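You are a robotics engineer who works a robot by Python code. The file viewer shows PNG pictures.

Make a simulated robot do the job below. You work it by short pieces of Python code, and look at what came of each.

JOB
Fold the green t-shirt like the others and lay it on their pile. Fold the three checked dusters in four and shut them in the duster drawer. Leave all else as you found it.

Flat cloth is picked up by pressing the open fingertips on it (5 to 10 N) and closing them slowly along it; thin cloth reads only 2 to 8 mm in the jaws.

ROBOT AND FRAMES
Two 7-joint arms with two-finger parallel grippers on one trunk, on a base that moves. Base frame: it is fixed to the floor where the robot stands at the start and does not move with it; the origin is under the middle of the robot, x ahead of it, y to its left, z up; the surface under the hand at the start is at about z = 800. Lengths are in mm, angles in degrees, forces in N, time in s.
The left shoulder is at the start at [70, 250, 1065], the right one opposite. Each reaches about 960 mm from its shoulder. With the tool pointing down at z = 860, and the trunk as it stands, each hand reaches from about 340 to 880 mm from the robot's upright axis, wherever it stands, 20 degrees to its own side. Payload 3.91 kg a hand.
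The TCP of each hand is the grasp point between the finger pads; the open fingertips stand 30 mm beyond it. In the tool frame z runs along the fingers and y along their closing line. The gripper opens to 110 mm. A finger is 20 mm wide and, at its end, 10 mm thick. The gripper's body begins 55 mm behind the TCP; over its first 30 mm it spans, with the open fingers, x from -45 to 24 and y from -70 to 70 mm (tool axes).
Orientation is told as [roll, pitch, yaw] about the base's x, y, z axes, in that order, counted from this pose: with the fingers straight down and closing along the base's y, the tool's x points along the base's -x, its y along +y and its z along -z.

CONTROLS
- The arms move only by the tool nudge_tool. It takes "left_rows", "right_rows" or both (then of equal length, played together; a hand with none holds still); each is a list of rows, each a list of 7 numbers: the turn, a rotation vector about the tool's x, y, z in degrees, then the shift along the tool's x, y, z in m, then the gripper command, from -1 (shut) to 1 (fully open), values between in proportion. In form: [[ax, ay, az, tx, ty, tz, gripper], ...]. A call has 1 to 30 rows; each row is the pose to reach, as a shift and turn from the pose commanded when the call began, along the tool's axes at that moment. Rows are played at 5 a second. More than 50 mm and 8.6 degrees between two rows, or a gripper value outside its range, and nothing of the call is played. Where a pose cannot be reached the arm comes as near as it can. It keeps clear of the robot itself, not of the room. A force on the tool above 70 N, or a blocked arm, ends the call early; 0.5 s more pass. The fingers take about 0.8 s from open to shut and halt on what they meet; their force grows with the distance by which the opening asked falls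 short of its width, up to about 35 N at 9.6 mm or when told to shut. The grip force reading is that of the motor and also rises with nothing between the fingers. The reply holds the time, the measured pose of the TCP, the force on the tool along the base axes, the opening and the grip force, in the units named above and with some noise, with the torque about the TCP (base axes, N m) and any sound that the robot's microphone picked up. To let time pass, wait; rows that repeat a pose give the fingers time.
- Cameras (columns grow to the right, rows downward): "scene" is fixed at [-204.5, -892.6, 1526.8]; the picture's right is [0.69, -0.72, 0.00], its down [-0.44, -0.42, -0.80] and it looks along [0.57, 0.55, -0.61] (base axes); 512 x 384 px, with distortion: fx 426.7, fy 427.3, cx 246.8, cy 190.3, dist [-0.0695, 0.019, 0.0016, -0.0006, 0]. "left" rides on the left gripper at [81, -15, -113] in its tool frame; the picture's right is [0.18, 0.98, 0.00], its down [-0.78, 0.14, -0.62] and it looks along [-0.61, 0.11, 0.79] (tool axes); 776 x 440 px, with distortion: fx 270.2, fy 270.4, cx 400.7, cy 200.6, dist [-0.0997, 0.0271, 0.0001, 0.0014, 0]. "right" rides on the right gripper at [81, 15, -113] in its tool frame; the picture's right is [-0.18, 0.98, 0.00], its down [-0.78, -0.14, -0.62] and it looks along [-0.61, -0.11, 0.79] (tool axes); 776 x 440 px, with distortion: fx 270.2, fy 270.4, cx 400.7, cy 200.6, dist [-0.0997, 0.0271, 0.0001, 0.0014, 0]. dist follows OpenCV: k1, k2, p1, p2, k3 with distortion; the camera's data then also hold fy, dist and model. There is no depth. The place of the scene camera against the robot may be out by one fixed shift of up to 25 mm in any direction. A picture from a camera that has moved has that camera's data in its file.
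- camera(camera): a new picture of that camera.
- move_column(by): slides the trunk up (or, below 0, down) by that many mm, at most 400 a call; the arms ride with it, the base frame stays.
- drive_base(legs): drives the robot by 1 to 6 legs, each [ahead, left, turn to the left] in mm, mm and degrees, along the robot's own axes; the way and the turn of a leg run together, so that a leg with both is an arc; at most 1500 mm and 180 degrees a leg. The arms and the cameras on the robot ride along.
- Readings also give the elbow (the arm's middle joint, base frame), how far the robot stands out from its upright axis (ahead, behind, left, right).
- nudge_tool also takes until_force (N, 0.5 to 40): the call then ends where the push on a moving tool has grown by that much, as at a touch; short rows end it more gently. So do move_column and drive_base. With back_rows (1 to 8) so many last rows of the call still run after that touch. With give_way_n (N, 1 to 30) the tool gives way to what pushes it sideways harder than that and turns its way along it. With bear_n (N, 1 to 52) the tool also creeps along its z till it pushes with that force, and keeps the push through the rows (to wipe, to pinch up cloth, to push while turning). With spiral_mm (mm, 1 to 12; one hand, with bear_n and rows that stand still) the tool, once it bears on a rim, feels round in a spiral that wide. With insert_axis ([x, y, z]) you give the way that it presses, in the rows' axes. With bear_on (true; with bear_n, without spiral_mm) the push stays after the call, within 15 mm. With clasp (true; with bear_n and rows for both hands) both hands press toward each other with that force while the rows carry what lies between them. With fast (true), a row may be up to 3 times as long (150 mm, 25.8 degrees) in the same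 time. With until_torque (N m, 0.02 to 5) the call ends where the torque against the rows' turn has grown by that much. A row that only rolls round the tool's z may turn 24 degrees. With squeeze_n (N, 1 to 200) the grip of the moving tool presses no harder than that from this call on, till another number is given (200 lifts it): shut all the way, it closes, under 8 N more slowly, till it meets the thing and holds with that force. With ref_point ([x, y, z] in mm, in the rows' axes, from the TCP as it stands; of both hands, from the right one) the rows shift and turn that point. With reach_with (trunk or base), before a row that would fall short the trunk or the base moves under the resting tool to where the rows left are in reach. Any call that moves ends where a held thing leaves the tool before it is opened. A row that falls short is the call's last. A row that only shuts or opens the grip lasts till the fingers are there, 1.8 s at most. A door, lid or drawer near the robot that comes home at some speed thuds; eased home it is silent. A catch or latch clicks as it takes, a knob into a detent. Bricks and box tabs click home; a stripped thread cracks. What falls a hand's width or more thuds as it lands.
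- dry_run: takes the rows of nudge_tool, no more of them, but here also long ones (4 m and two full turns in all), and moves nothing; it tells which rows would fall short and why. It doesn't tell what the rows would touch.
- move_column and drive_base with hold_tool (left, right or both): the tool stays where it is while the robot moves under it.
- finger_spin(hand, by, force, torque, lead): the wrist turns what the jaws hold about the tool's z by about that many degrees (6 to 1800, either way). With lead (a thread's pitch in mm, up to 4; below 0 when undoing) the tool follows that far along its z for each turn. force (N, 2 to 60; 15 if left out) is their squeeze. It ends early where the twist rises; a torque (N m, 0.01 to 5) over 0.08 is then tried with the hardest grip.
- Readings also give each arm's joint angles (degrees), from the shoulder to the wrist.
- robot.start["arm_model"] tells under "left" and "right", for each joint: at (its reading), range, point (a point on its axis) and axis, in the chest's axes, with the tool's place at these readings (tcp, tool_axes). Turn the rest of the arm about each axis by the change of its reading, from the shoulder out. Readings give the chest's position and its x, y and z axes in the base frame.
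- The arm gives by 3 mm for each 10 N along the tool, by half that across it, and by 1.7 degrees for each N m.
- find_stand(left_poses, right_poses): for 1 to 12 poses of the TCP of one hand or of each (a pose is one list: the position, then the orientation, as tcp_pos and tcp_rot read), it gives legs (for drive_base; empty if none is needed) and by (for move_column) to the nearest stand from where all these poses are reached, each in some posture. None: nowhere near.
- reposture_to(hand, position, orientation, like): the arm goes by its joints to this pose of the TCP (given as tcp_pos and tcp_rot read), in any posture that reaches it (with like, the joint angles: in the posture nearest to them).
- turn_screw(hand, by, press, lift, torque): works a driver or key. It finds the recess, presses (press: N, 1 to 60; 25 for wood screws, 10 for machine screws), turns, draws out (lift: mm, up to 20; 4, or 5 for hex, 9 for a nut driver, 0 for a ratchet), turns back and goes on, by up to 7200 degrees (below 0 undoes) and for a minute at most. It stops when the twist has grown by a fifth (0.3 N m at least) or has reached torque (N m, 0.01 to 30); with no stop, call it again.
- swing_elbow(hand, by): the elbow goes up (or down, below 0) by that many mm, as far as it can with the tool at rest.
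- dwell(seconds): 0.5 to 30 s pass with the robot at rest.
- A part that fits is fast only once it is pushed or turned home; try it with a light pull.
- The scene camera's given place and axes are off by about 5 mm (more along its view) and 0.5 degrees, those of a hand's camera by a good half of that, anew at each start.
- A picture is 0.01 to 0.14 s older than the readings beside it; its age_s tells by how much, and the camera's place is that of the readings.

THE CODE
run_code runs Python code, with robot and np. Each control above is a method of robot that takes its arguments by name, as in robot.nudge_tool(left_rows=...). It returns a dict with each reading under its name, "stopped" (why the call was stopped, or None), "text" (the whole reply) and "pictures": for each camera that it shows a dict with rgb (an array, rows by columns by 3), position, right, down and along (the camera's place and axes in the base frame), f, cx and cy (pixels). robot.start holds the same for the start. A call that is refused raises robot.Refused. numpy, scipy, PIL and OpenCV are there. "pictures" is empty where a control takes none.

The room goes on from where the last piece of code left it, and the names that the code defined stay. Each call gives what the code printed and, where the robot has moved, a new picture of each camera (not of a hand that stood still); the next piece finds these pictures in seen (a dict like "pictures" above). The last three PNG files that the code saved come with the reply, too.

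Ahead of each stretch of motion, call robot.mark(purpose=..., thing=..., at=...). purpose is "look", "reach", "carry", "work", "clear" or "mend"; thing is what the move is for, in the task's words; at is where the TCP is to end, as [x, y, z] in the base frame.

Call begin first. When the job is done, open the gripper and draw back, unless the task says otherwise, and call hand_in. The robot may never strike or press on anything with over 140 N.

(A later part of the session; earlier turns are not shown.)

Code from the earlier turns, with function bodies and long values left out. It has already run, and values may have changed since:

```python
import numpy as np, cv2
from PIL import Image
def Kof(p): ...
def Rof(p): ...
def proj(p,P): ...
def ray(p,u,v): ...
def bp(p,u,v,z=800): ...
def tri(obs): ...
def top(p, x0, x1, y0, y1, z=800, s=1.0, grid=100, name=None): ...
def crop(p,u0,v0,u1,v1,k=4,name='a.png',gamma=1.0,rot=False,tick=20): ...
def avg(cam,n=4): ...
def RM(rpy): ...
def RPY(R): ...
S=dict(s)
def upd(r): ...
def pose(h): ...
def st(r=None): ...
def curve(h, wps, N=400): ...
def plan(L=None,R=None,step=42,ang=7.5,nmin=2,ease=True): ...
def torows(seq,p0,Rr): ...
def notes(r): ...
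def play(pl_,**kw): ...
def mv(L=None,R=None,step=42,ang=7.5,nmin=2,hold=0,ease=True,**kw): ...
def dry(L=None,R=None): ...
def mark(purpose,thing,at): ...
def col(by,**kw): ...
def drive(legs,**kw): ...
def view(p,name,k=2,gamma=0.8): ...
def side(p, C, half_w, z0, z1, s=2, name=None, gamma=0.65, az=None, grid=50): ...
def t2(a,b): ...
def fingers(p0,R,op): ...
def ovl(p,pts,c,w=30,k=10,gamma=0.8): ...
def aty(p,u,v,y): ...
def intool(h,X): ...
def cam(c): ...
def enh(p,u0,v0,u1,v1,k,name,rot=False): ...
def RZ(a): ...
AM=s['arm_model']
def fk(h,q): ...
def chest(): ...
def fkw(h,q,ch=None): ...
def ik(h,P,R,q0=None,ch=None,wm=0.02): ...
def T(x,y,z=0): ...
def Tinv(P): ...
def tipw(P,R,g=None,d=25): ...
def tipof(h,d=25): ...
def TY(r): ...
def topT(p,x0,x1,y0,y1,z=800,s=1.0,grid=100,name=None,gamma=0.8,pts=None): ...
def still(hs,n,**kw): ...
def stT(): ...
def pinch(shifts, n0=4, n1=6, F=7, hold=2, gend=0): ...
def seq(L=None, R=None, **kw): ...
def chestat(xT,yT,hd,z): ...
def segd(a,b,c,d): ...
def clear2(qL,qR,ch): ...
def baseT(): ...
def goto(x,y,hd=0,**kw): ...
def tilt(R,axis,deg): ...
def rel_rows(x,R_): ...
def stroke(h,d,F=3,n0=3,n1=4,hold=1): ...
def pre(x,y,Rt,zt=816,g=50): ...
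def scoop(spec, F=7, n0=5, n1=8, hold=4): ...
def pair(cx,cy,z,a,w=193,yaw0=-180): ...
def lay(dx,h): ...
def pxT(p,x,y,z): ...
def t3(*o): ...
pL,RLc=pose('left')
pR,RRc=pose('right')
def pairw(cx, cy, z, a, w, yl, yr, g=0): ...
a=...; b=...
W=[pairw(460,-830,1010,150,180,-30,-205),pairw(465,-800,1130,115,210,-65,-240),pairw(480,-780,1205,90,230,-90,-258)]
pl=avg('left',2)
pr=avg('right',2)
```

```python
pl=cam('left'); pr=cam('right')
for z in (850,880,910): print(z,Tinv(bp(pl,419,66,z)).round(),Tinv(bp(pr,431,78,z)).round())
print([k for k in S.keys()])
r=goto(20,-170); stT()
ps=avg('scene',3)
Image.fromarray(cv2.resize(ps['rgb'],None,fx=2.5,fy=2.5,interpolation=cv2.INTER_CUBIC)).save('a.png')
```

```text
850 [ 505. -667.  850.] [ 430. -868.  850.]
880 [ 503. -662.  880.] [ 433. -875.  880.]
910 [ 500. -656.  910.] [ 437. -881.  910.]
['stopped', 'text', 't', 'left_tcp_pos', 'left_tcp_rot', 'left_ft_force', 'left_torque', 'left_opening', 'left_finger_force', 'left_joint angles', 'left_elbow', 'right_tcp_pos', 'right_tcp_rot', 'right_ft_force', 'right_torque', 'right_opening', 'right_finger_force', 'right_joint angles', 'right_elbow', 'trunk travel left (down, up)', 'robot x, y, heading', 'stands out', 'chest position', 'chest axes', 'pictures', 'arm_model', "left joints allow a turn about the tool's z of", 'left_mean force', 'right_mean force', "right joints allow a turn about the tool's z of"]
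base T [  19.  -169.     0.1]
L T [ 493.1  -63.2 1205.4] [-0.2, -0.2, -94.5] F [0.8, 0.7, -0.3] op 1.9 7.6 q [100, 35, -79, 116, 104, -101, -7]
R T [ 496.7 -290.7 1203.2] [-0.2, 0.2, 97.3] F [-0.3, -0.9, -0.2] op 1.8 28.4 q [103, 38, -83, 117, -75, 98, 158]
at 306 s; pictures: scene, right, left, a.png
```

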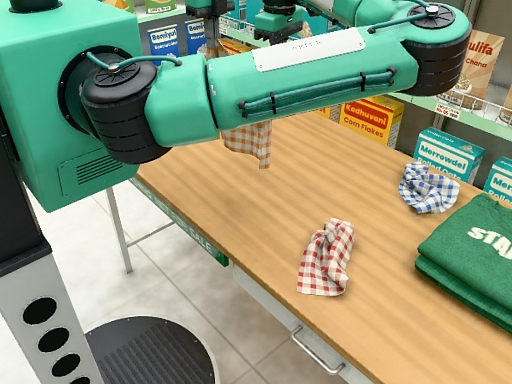

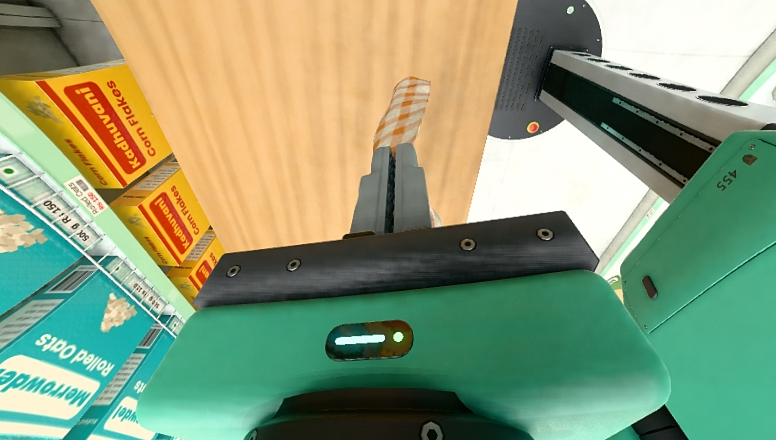

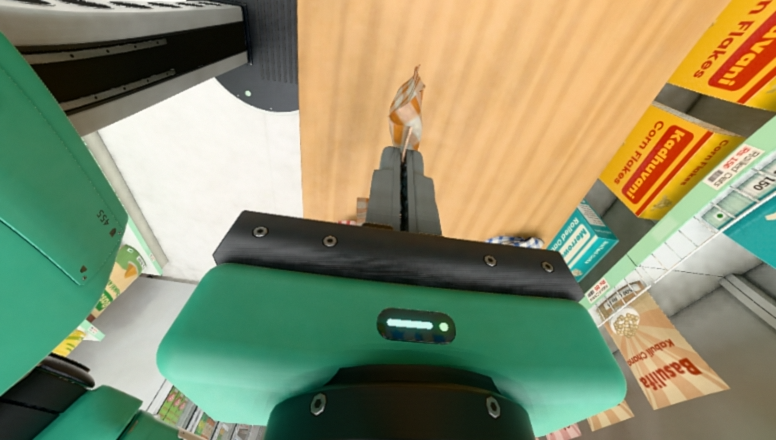

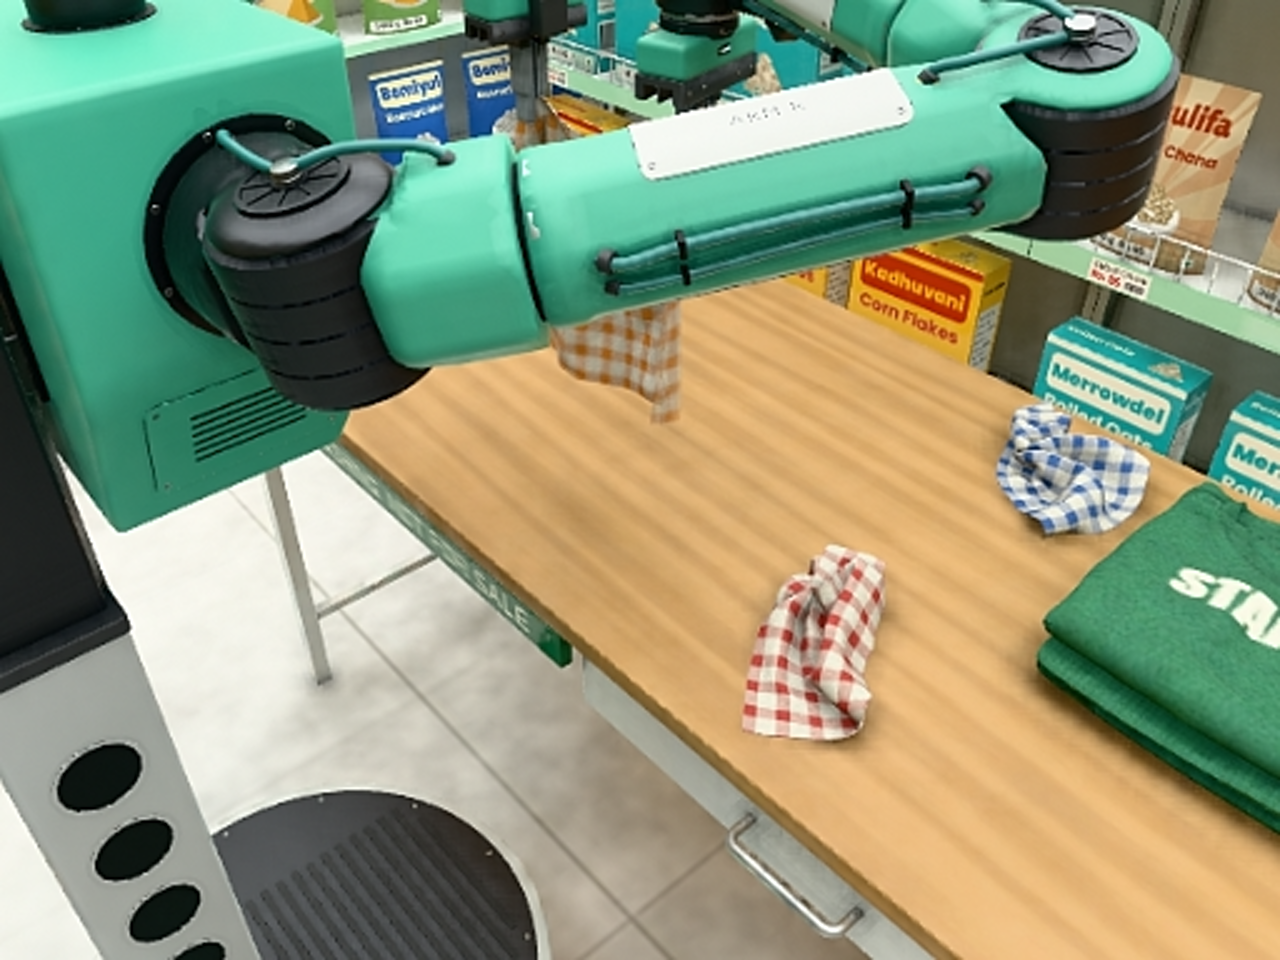

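```python
def bpx(p,u,v,xT):
    o=Tinv(p['position']); q=Tinv(bp(p,u,v,800)); f=(xT-o[0])/(q[0]-o[0]); return o+(q-o)*f
for x in (450,480,495,520): print(x,[bpx(ps,u,v,x).round() for u,v in ((271,167),(261,168),(258,157),(224,145))])
crop(ps,200,100,300,180,k=10,name='a.png')
pl=cam('left');pr=cam('right')
a=crop(pl,330,50,470,230,k=5,name=None); b=crop(pr,330,50,470,230,k=5,name=None)
Image.fromarray(np.hstack([a,b])).save('b.png')
```

```text
450 [array([ 450., -330.,  973.]), array([ 450., -296.,  953.]), array([ 450., -285.,  979.]), array([ 450., -155.,  952.])]
480 [array([ 480., -300.,  944.]), array([ 480., -265.,  923.]), array([ 480., -253.,  950.]), array([ 480., -116.,  923.])]
495 [array([ 495., -285.,  930.]), array([ 495., -249.,  908.]), array([ 495., -237.,  936.]), array([495., -97., 908.])]
520 [array([ 520., -260.,  906.]), array([ 520., -222.,  884.]), array([ 520., -210.,  912.]), array([520., -65., 883.])]
at 307 s; pictures: a.png, b.png
```

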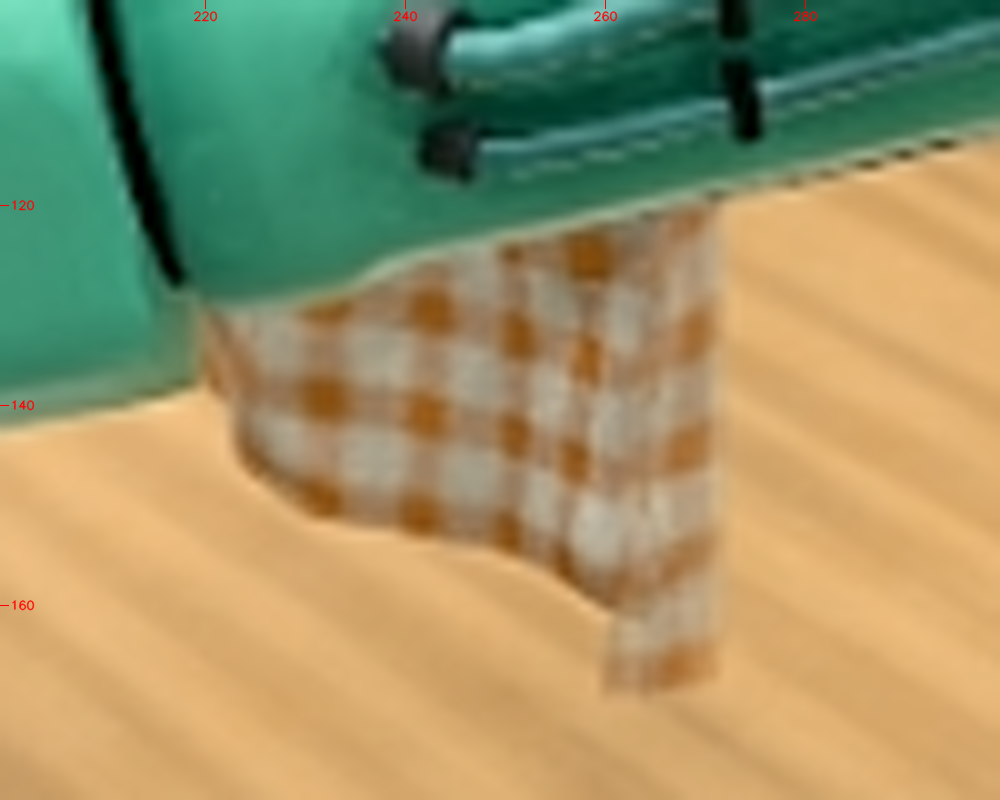

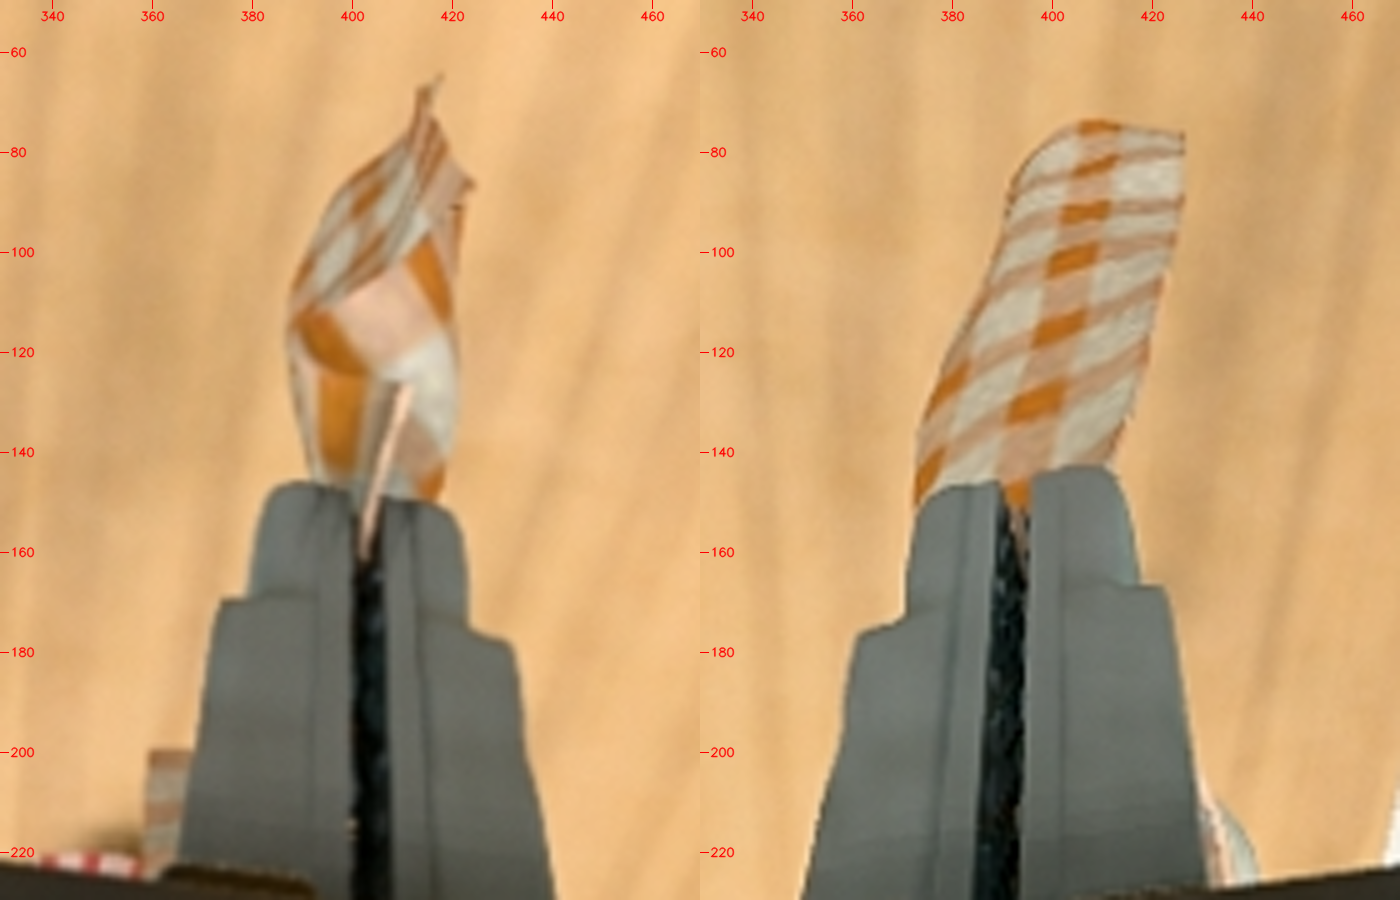

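```python
t3((pr,426,76),(ps,261,168),(pl,359,200))
t3((pr,426,76),(pl,359,200))
t3((pr,426,76),(ps,261,168))
t3((pl,418,65),(ps,219,131))
print(Tinv(tipof('left',30)).round(),Tinv(tipof('right',30)).round())
crop(ps,185,25,245,75,k=12,name='a.png')
```

```text
[ 461. -288.  941.] [3.9, 2.9, 1.9]
[ 460. -290.  935.] [1.2, 1.2]
[ 461. -289.  944.] [3.1, 3.1]
[514. -52. 926.] [0.4, 0.4]
[ 493.  -63. 1175.] [ 497. -291. 1173.]
at 307 s; pictures: a.png
```

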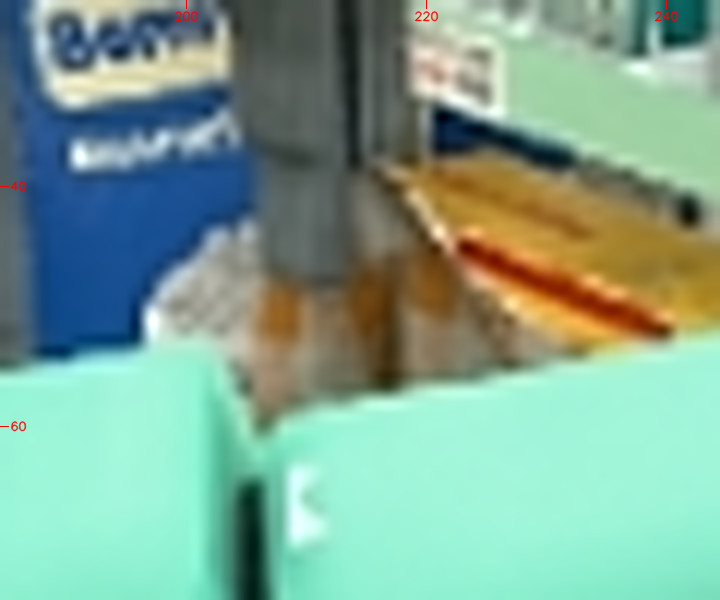

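```python
mark('work','orange checked duster',T(495,-175,1200))
pL,RLc=pose('left'); pR,RRc=pose('right')
n=8
r=seq([(pL+T(0,4*i,0),RLc,0) for i in range(1,n+1)],[(pR+T(0,-4*i,0),RRc,0) for i in range(1,n+1)],until_force=2.5); stT()
print(np.linalg.norm(pose('left')[0]-pose('right')[0]))
ps=avg('scene',3); pl=cam('left');pr=cam('right')
crop(ps,180,20,310,190,k=6,name='a.png')
a=crop(pl,330,50,470,230,k=5,name=None); b=crop(pr,330,50,470,230,k=5,name=None)
Image.fromarray(np.hstack([a,b])).save('b.png')
```

```text
> left joints allow a turn about the tool's z of: [160.0, -210.0]
  > right joints allow a turn about the tool's z of: [20.0, -330.0]
  > stopped in row 5 (left hand): the force on the tool changed by as much as was asked; the commanded pose now lies on the row's line, as far along as the tool got
STOPPED stopped in row 5 (left hand): the force on the tool changed by as much as was asked; the commanded pose now lies on the row's line, as far along as the tool got
  off left 20.4
  off right 19.5
L T [ 493.9  -51.5 1206.5] [-0.2, -0.2, -94.5] F [0.1, -0.7, 0.4] op 1.9 7.2 q [99, 37, -79, 116, 104, -101, -8]
R T [ 494.7 -303.3 1202.7] [-0.2, 0.2, 97.3] F [-0.7, 0.7, 0.3] op 1.8 28.1 q [102, 40, -83, 117, -75, 99, 157]
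251.74856504059764
at 311 s; pictures: scene, right, left, a.png, b.png
```

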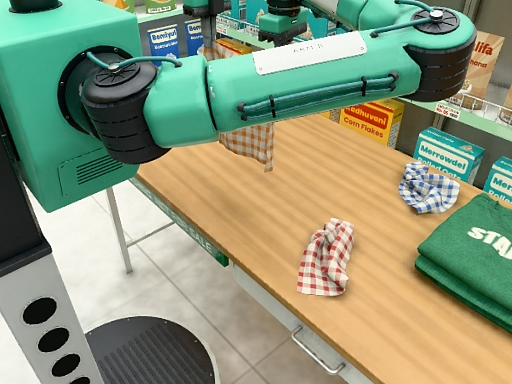

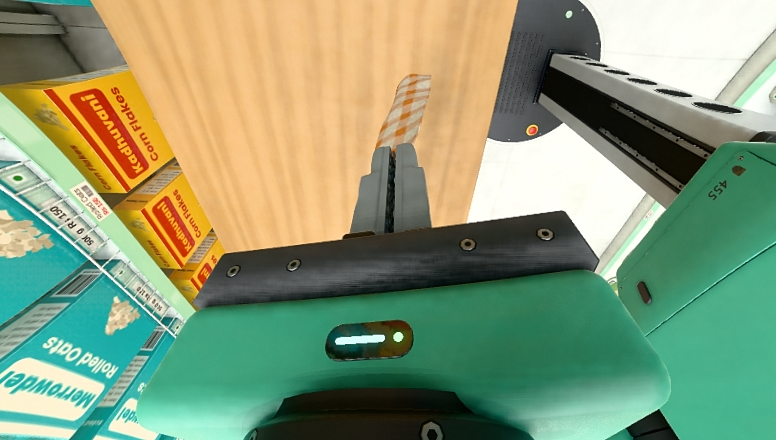

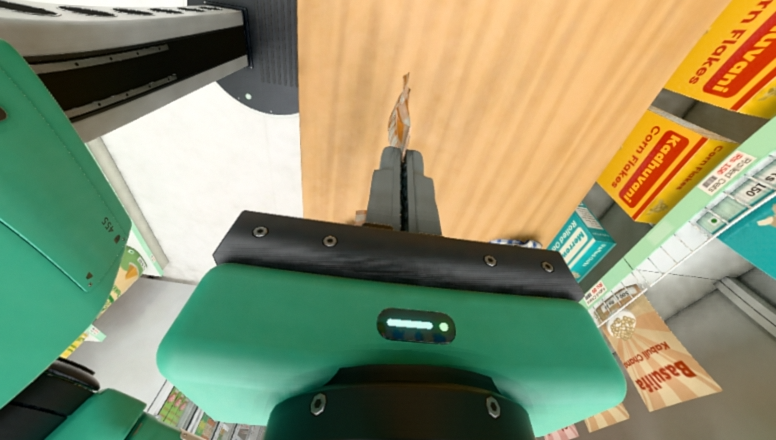

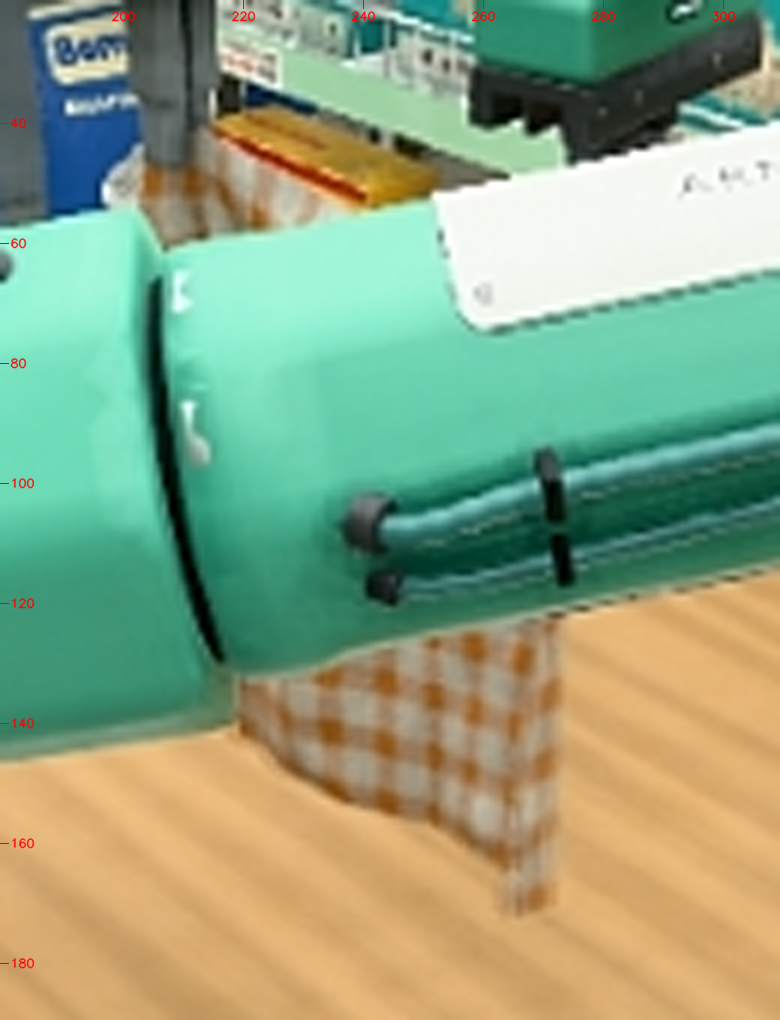

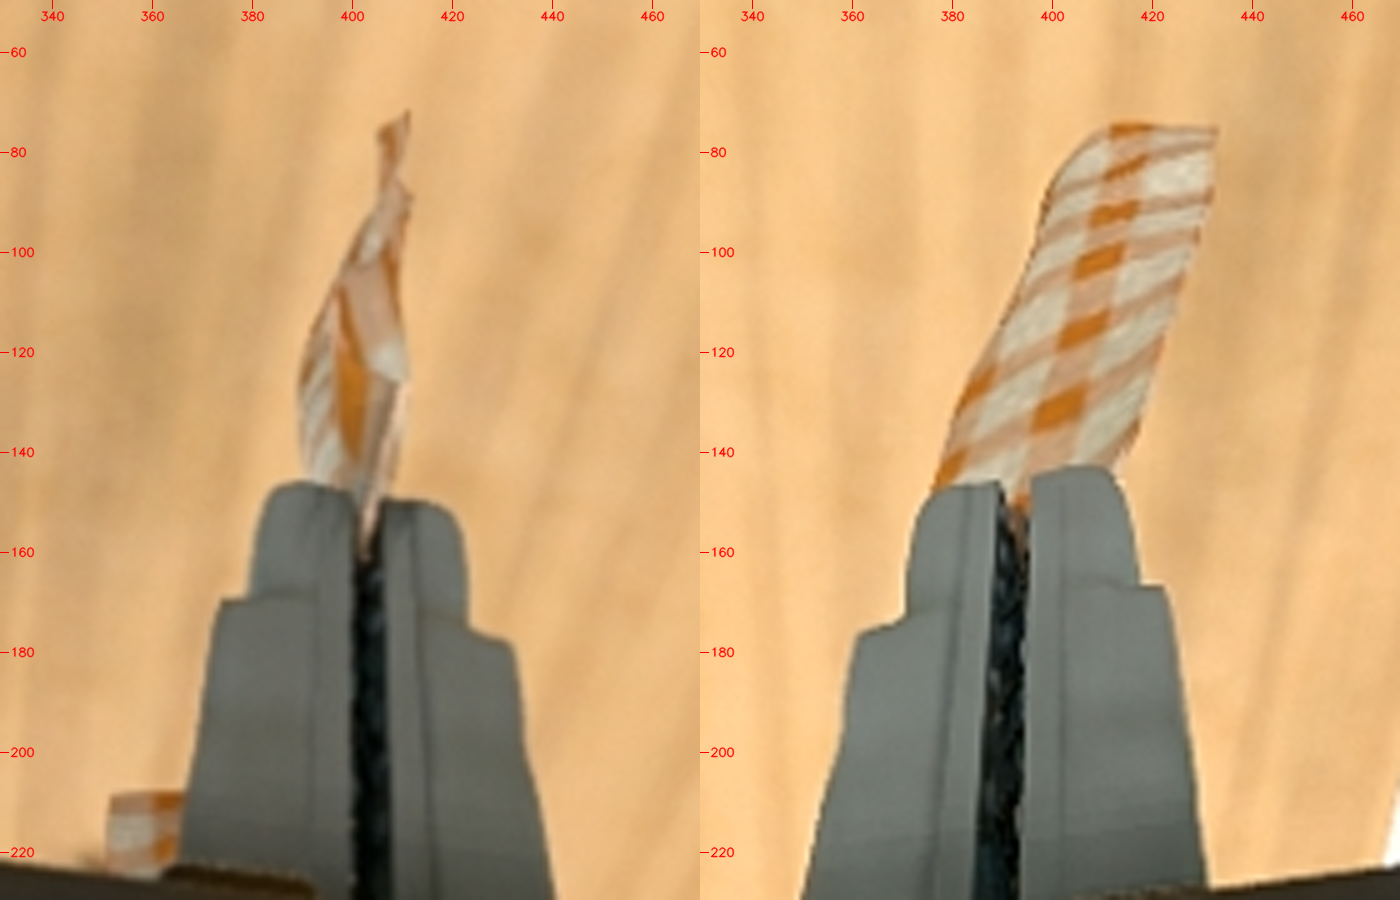

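```python
def both(pts,cy,w,yl=-90,yr=-258,g=0):
    return [(T(x,cy+w/2,z+30),TY([0,0,yl]),g) for x,z in pts],[(T(x,cy-w/2,z+30),TY([0,0,yr]),g) for x,z in pts]
mark('work','orange checked duster',T(745,-177,860))
L_,R_=both([(440,1110),(440,1065),(500,985),(600,900),(690,850),(745,835)],-177,250)
dry(L_,R_)
r=mv(L_,R_,step=32); stT()
ps=avg('scene',3); pl=avg('left',2);pr=avg('right',2)
a=topT(ps,380,820,-400,40,z=802,s=2,grid=50,name='a.png')
a=topT(pl,380,820,-400,40,z=802,s=1.6,grid=50); b=topT(pr,380,820,-400,40,z=802,s=1.6,grid=50)
Image.fromarray(np.hstack([a,b])).save('b.png')
```

```text
every row is in reach
  > left joints allow a turn about the tool's z of: [120.0, -220.0]
  > right joints allow a turn about the tool's z of: [50.0, -290.0]
L T [742.9 -51.5 865.2] [-0.2, 0.0, -95.0] F [-0.1, 0.1, 0.2] op 1.9 7.7 q [74, 17, -93, 58, 81, -75, -47]
R T [ 744.7 -302.1  865.9] [0.1, 0.0, 97.4] F [0.2, -0.6, -0.1] op 1.8 28.0 q [75, 18, -96, 59, -97, 74, 120]
at 315 s; pictures: scene, right, left, a.png, b.png
```

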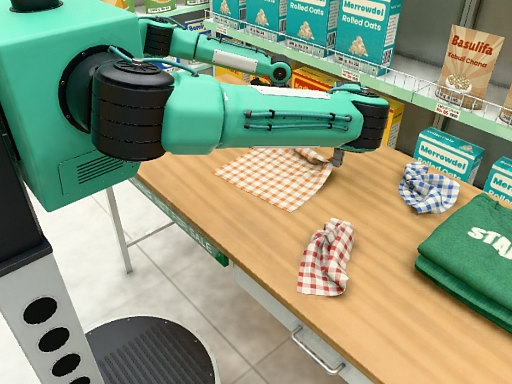

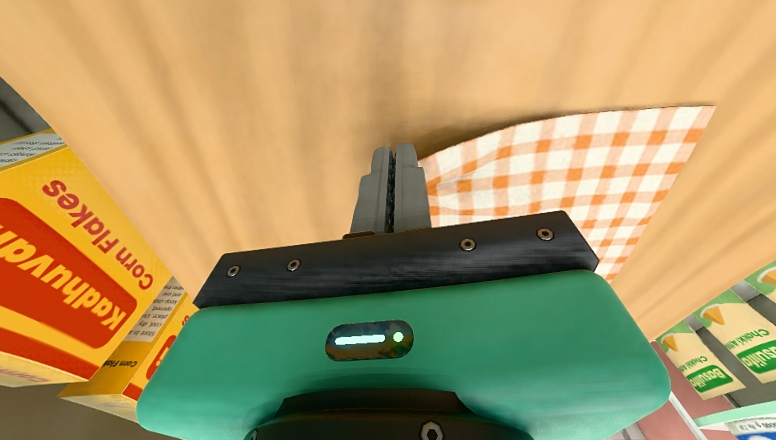

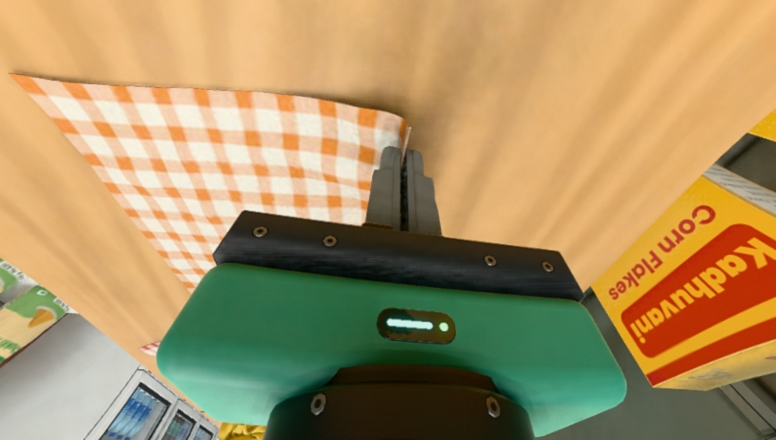

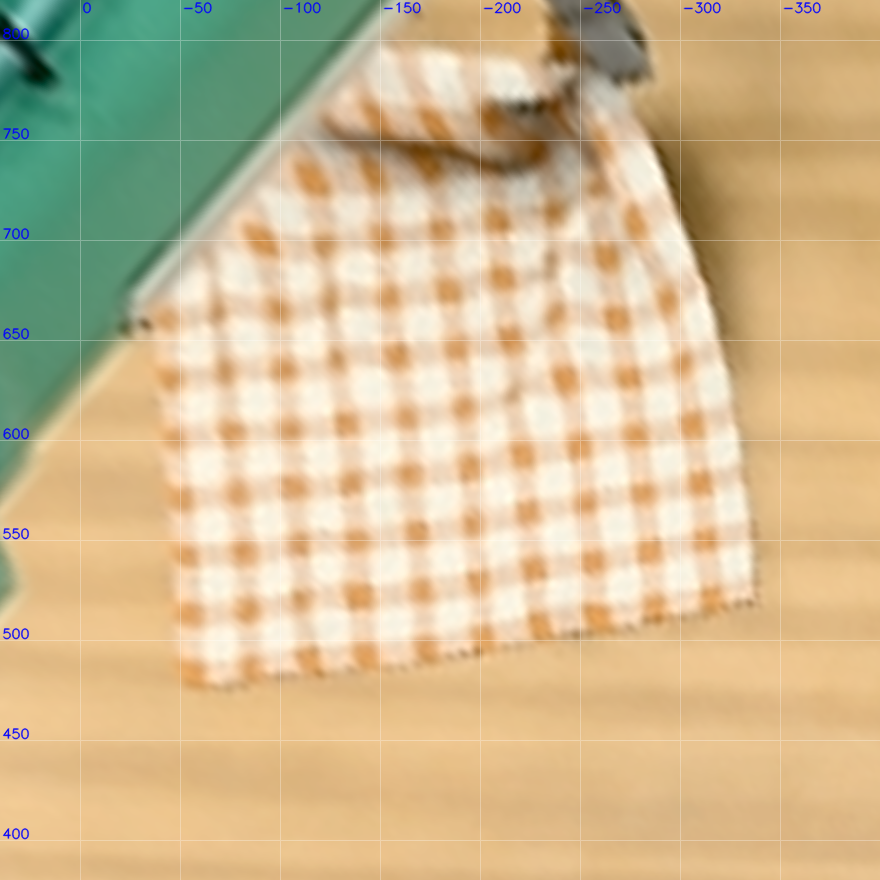

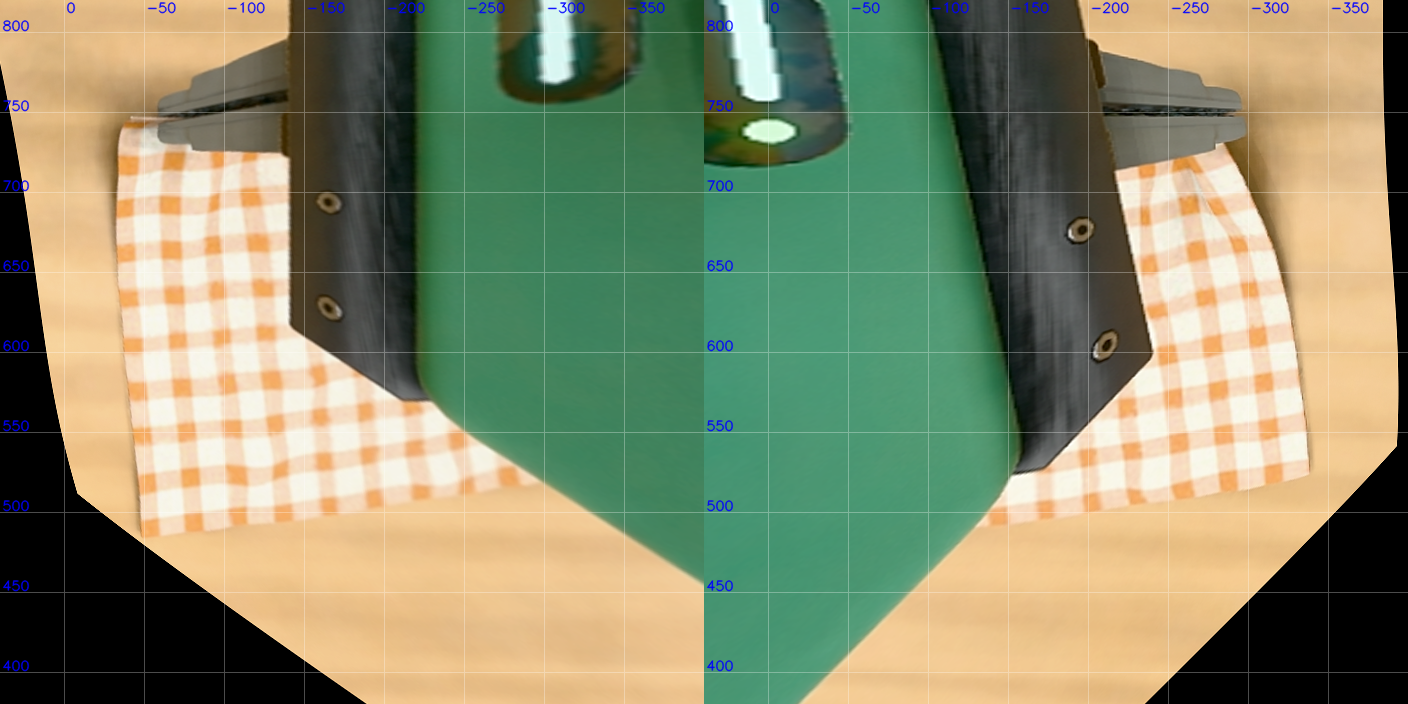

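```python
mark('work','orange checked duster',T(520,-190,843))
def wp(x,y,z,yaw,g=0): return (T(x,y,z+30),TY([0,0,yaw]),g)
L_=[wp(690,-55,885,-88),wp(622,-60,903,-86),wp(550,-65,872,-84),wp(500,-69,818,-82)]
R_=[wp(705,-303,880,-258),wp(655,-305,898,-258),wp(590,-307,868,-258),wp(545,-310,818,-258)]
r=mv(L_,R_,step=28); stT()
ps=avg('scene',3); pl=avg('left',2);pr=avg('right',2)
a=topT(ps,420,740,-400,20,z=804,s=2.4,grid=50,name='a.png')
a=topT(pl,420,740,-200,20,z=804,s=3,grid=50); b=topT(pr,420,740,-400,-180,z=804,s=3,grid=50)
Image.fromarray(np.hstack([a,b])).save('b.png')
```

```text
> left joints allow a turn about the tool's z of: [180.0, -210.0]
  > right joints allow a turn about the tool's z of: [20.0, -320.0]
L T [501.4 -69.5 846.8] [-0.2, 0.3, -86.8] F [-0.5, -0.3, -1.1] op 2.1 7.0 q [69, 32, -99, 107, 66, -76, -3]
R T [ 545.7 -309.4  847.8] [0.0, 0.0, 97.0] F [0.5, -1.1, -0.1] op 1.8 28.5 q [73, 36, -102, 102, -109, 72, 150]
at 318 s; pictures: scene, right, left, a.png, b.png
```

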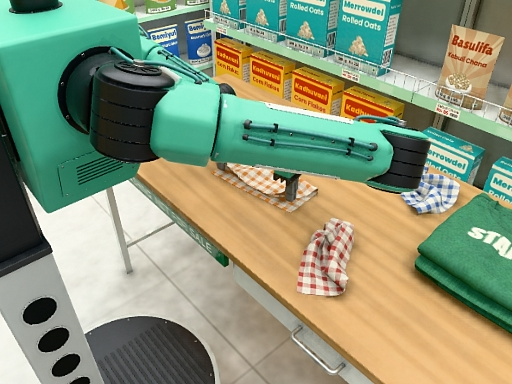

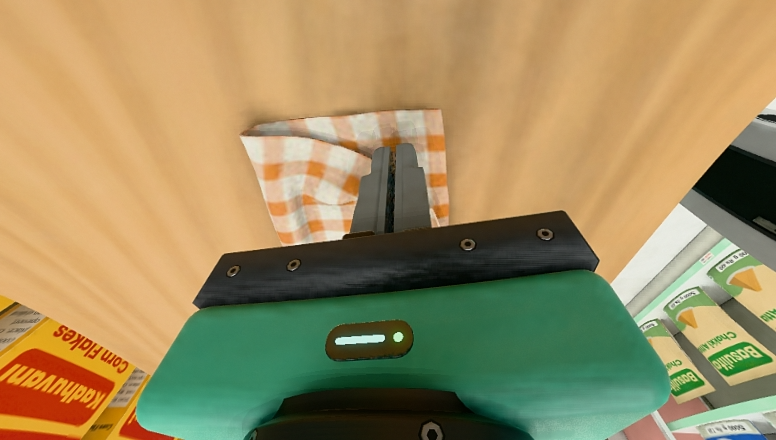

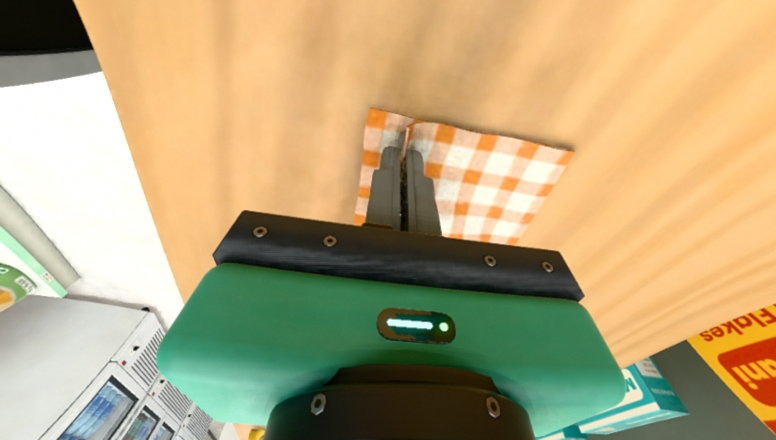

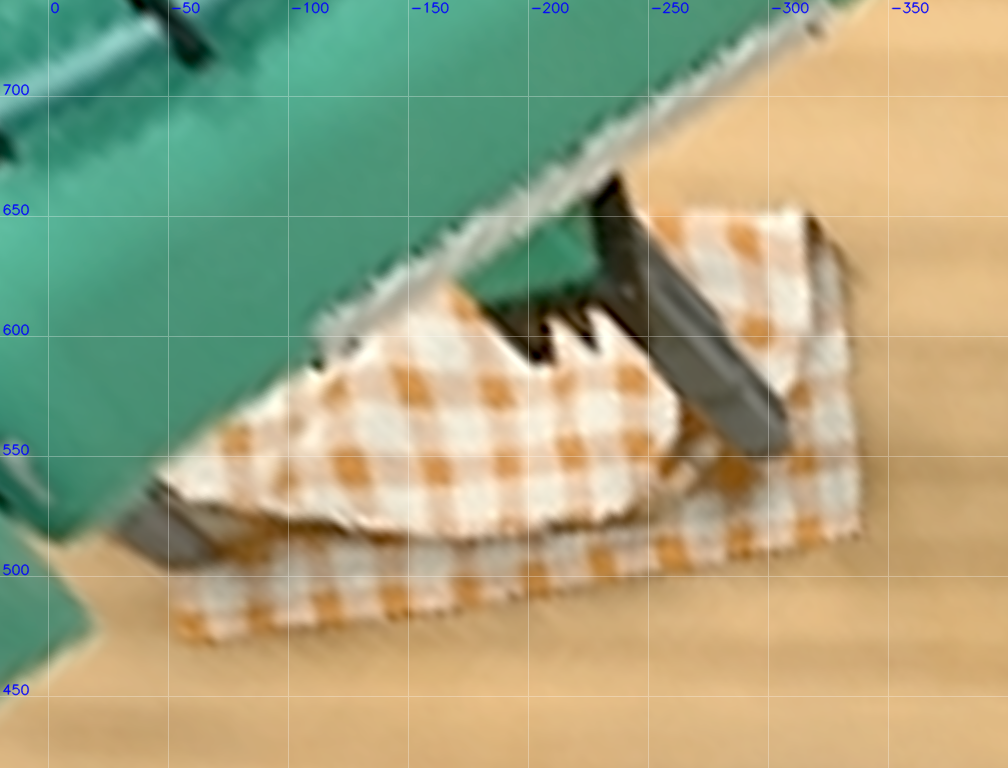

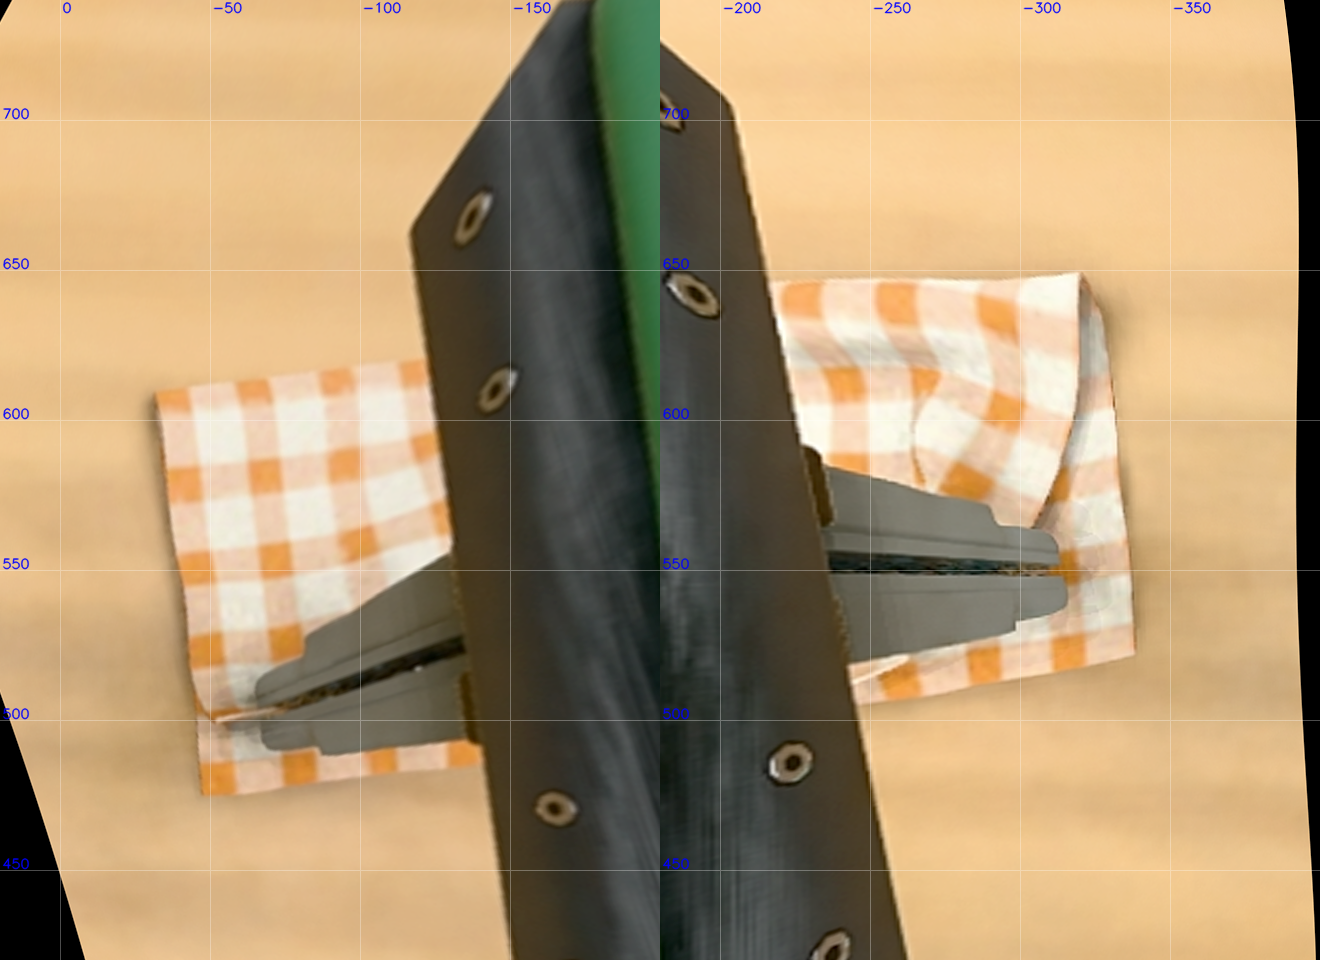

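```python
crop(pr,220,90,470,250,k=6,name='a.png',gamma=1.3)
```

```text
at 318 s; pictures: a.png
```

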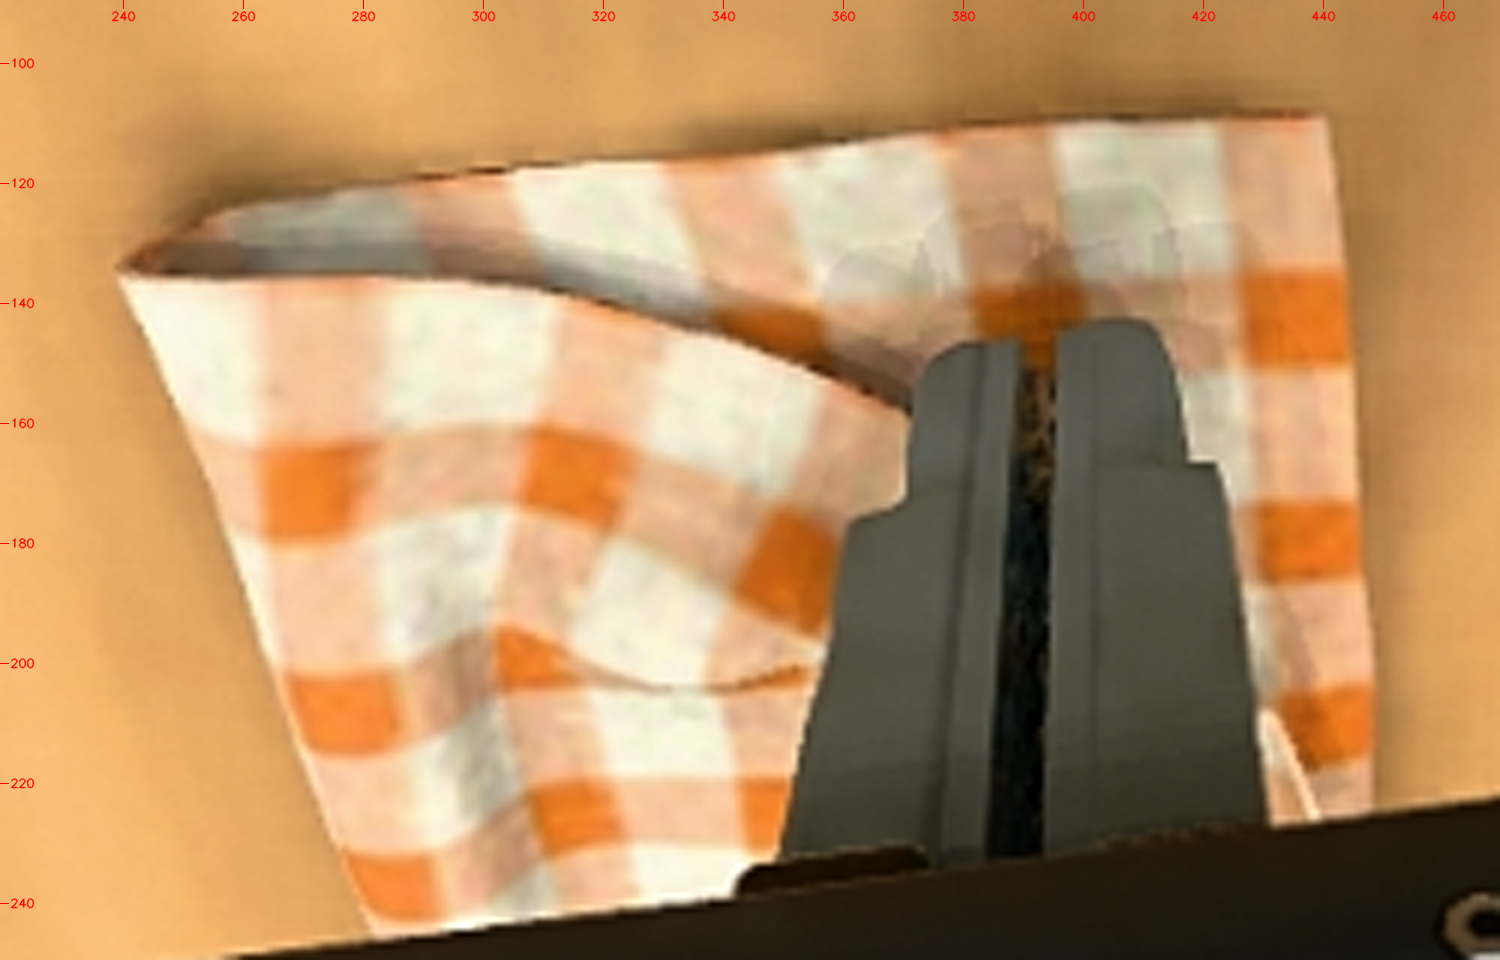

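```python
L_=[wp(500,-69,822,-82),wp(499,-69,816,-82),wp(498,-69,811,-82),wp(498,-69,811,-82)]
R_=[wp(562,-308,836,-258),wp(577,-307,832,-258),wp(571,-308,813,-258),wp(570,-308,812,-258)]
r=seq(L_,R_)
mark('clear','orange checked duster',T(500,-190,960))
L_=[wp(492,-69,811,-82,16),wp(484,-70,811,-82,30),wp(476,-70,811,-82,32),wp(464,-71,812,-82,32),wp(452,-71,822,-82,32),wp(448,-68,860,-82,36),wp(455,-60,900,-82,40),wp(465,-55,930,-82,44)]
R_=[wp(564,-308,812,-258,16),wp(556,-310,812,-258,30),wp(545,-315,812,-258,32),wp(528,-324,812,-258,32),wp(510,-333,818,-258,32),wp(500,-338,850,-258,36),wp(505,-345,890,-258,40),wp(515,-352,920,-258,44)]
r=seq(L_,R_); stT()
ps=avg('scene',3); pl=avg('left',2);pr=avg('right',2)
a=topT(ps,420,740,-400,20,z=804,s=2.4,grid=50,name='a.png')
a=topT(pl,420,740,-260,20,z=804,s=2.6,grid=50); b=topT(pr,420,740,-400,-120,z=804,s=2.6,grid=50)
Image.fromarray(np.hstack([a,b])).save('b.png')
```

```text
> left joints allow a turn about the tool's z of: [180.0, -210.0]
  > right joints allow a turn about the tool's z of: [30.0, -320.0]
  > left joints allow a turn about the tool's z of: [180.0, -180.0]
  > right joints allow a turn about the tool's z of: [20.0, -320.0]
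L T [464.1 -55.2 960.2] [-0.1, 0.0, -86.8] F [1.5, -0.8, -0.3] op 44.1 0.0 q [77, 38, -94, 122, 75, -85, 3]
R T [ 515.5 -352.   949.6] [-0.3, -0.1, 97.5] F [-0.2, -0.1, 0.2] op 44.0 0.1 q [81, 46, -99, 116, -103, 79, 150]
at 321 s; pictures: scene, right, left, a.png, b.png
```

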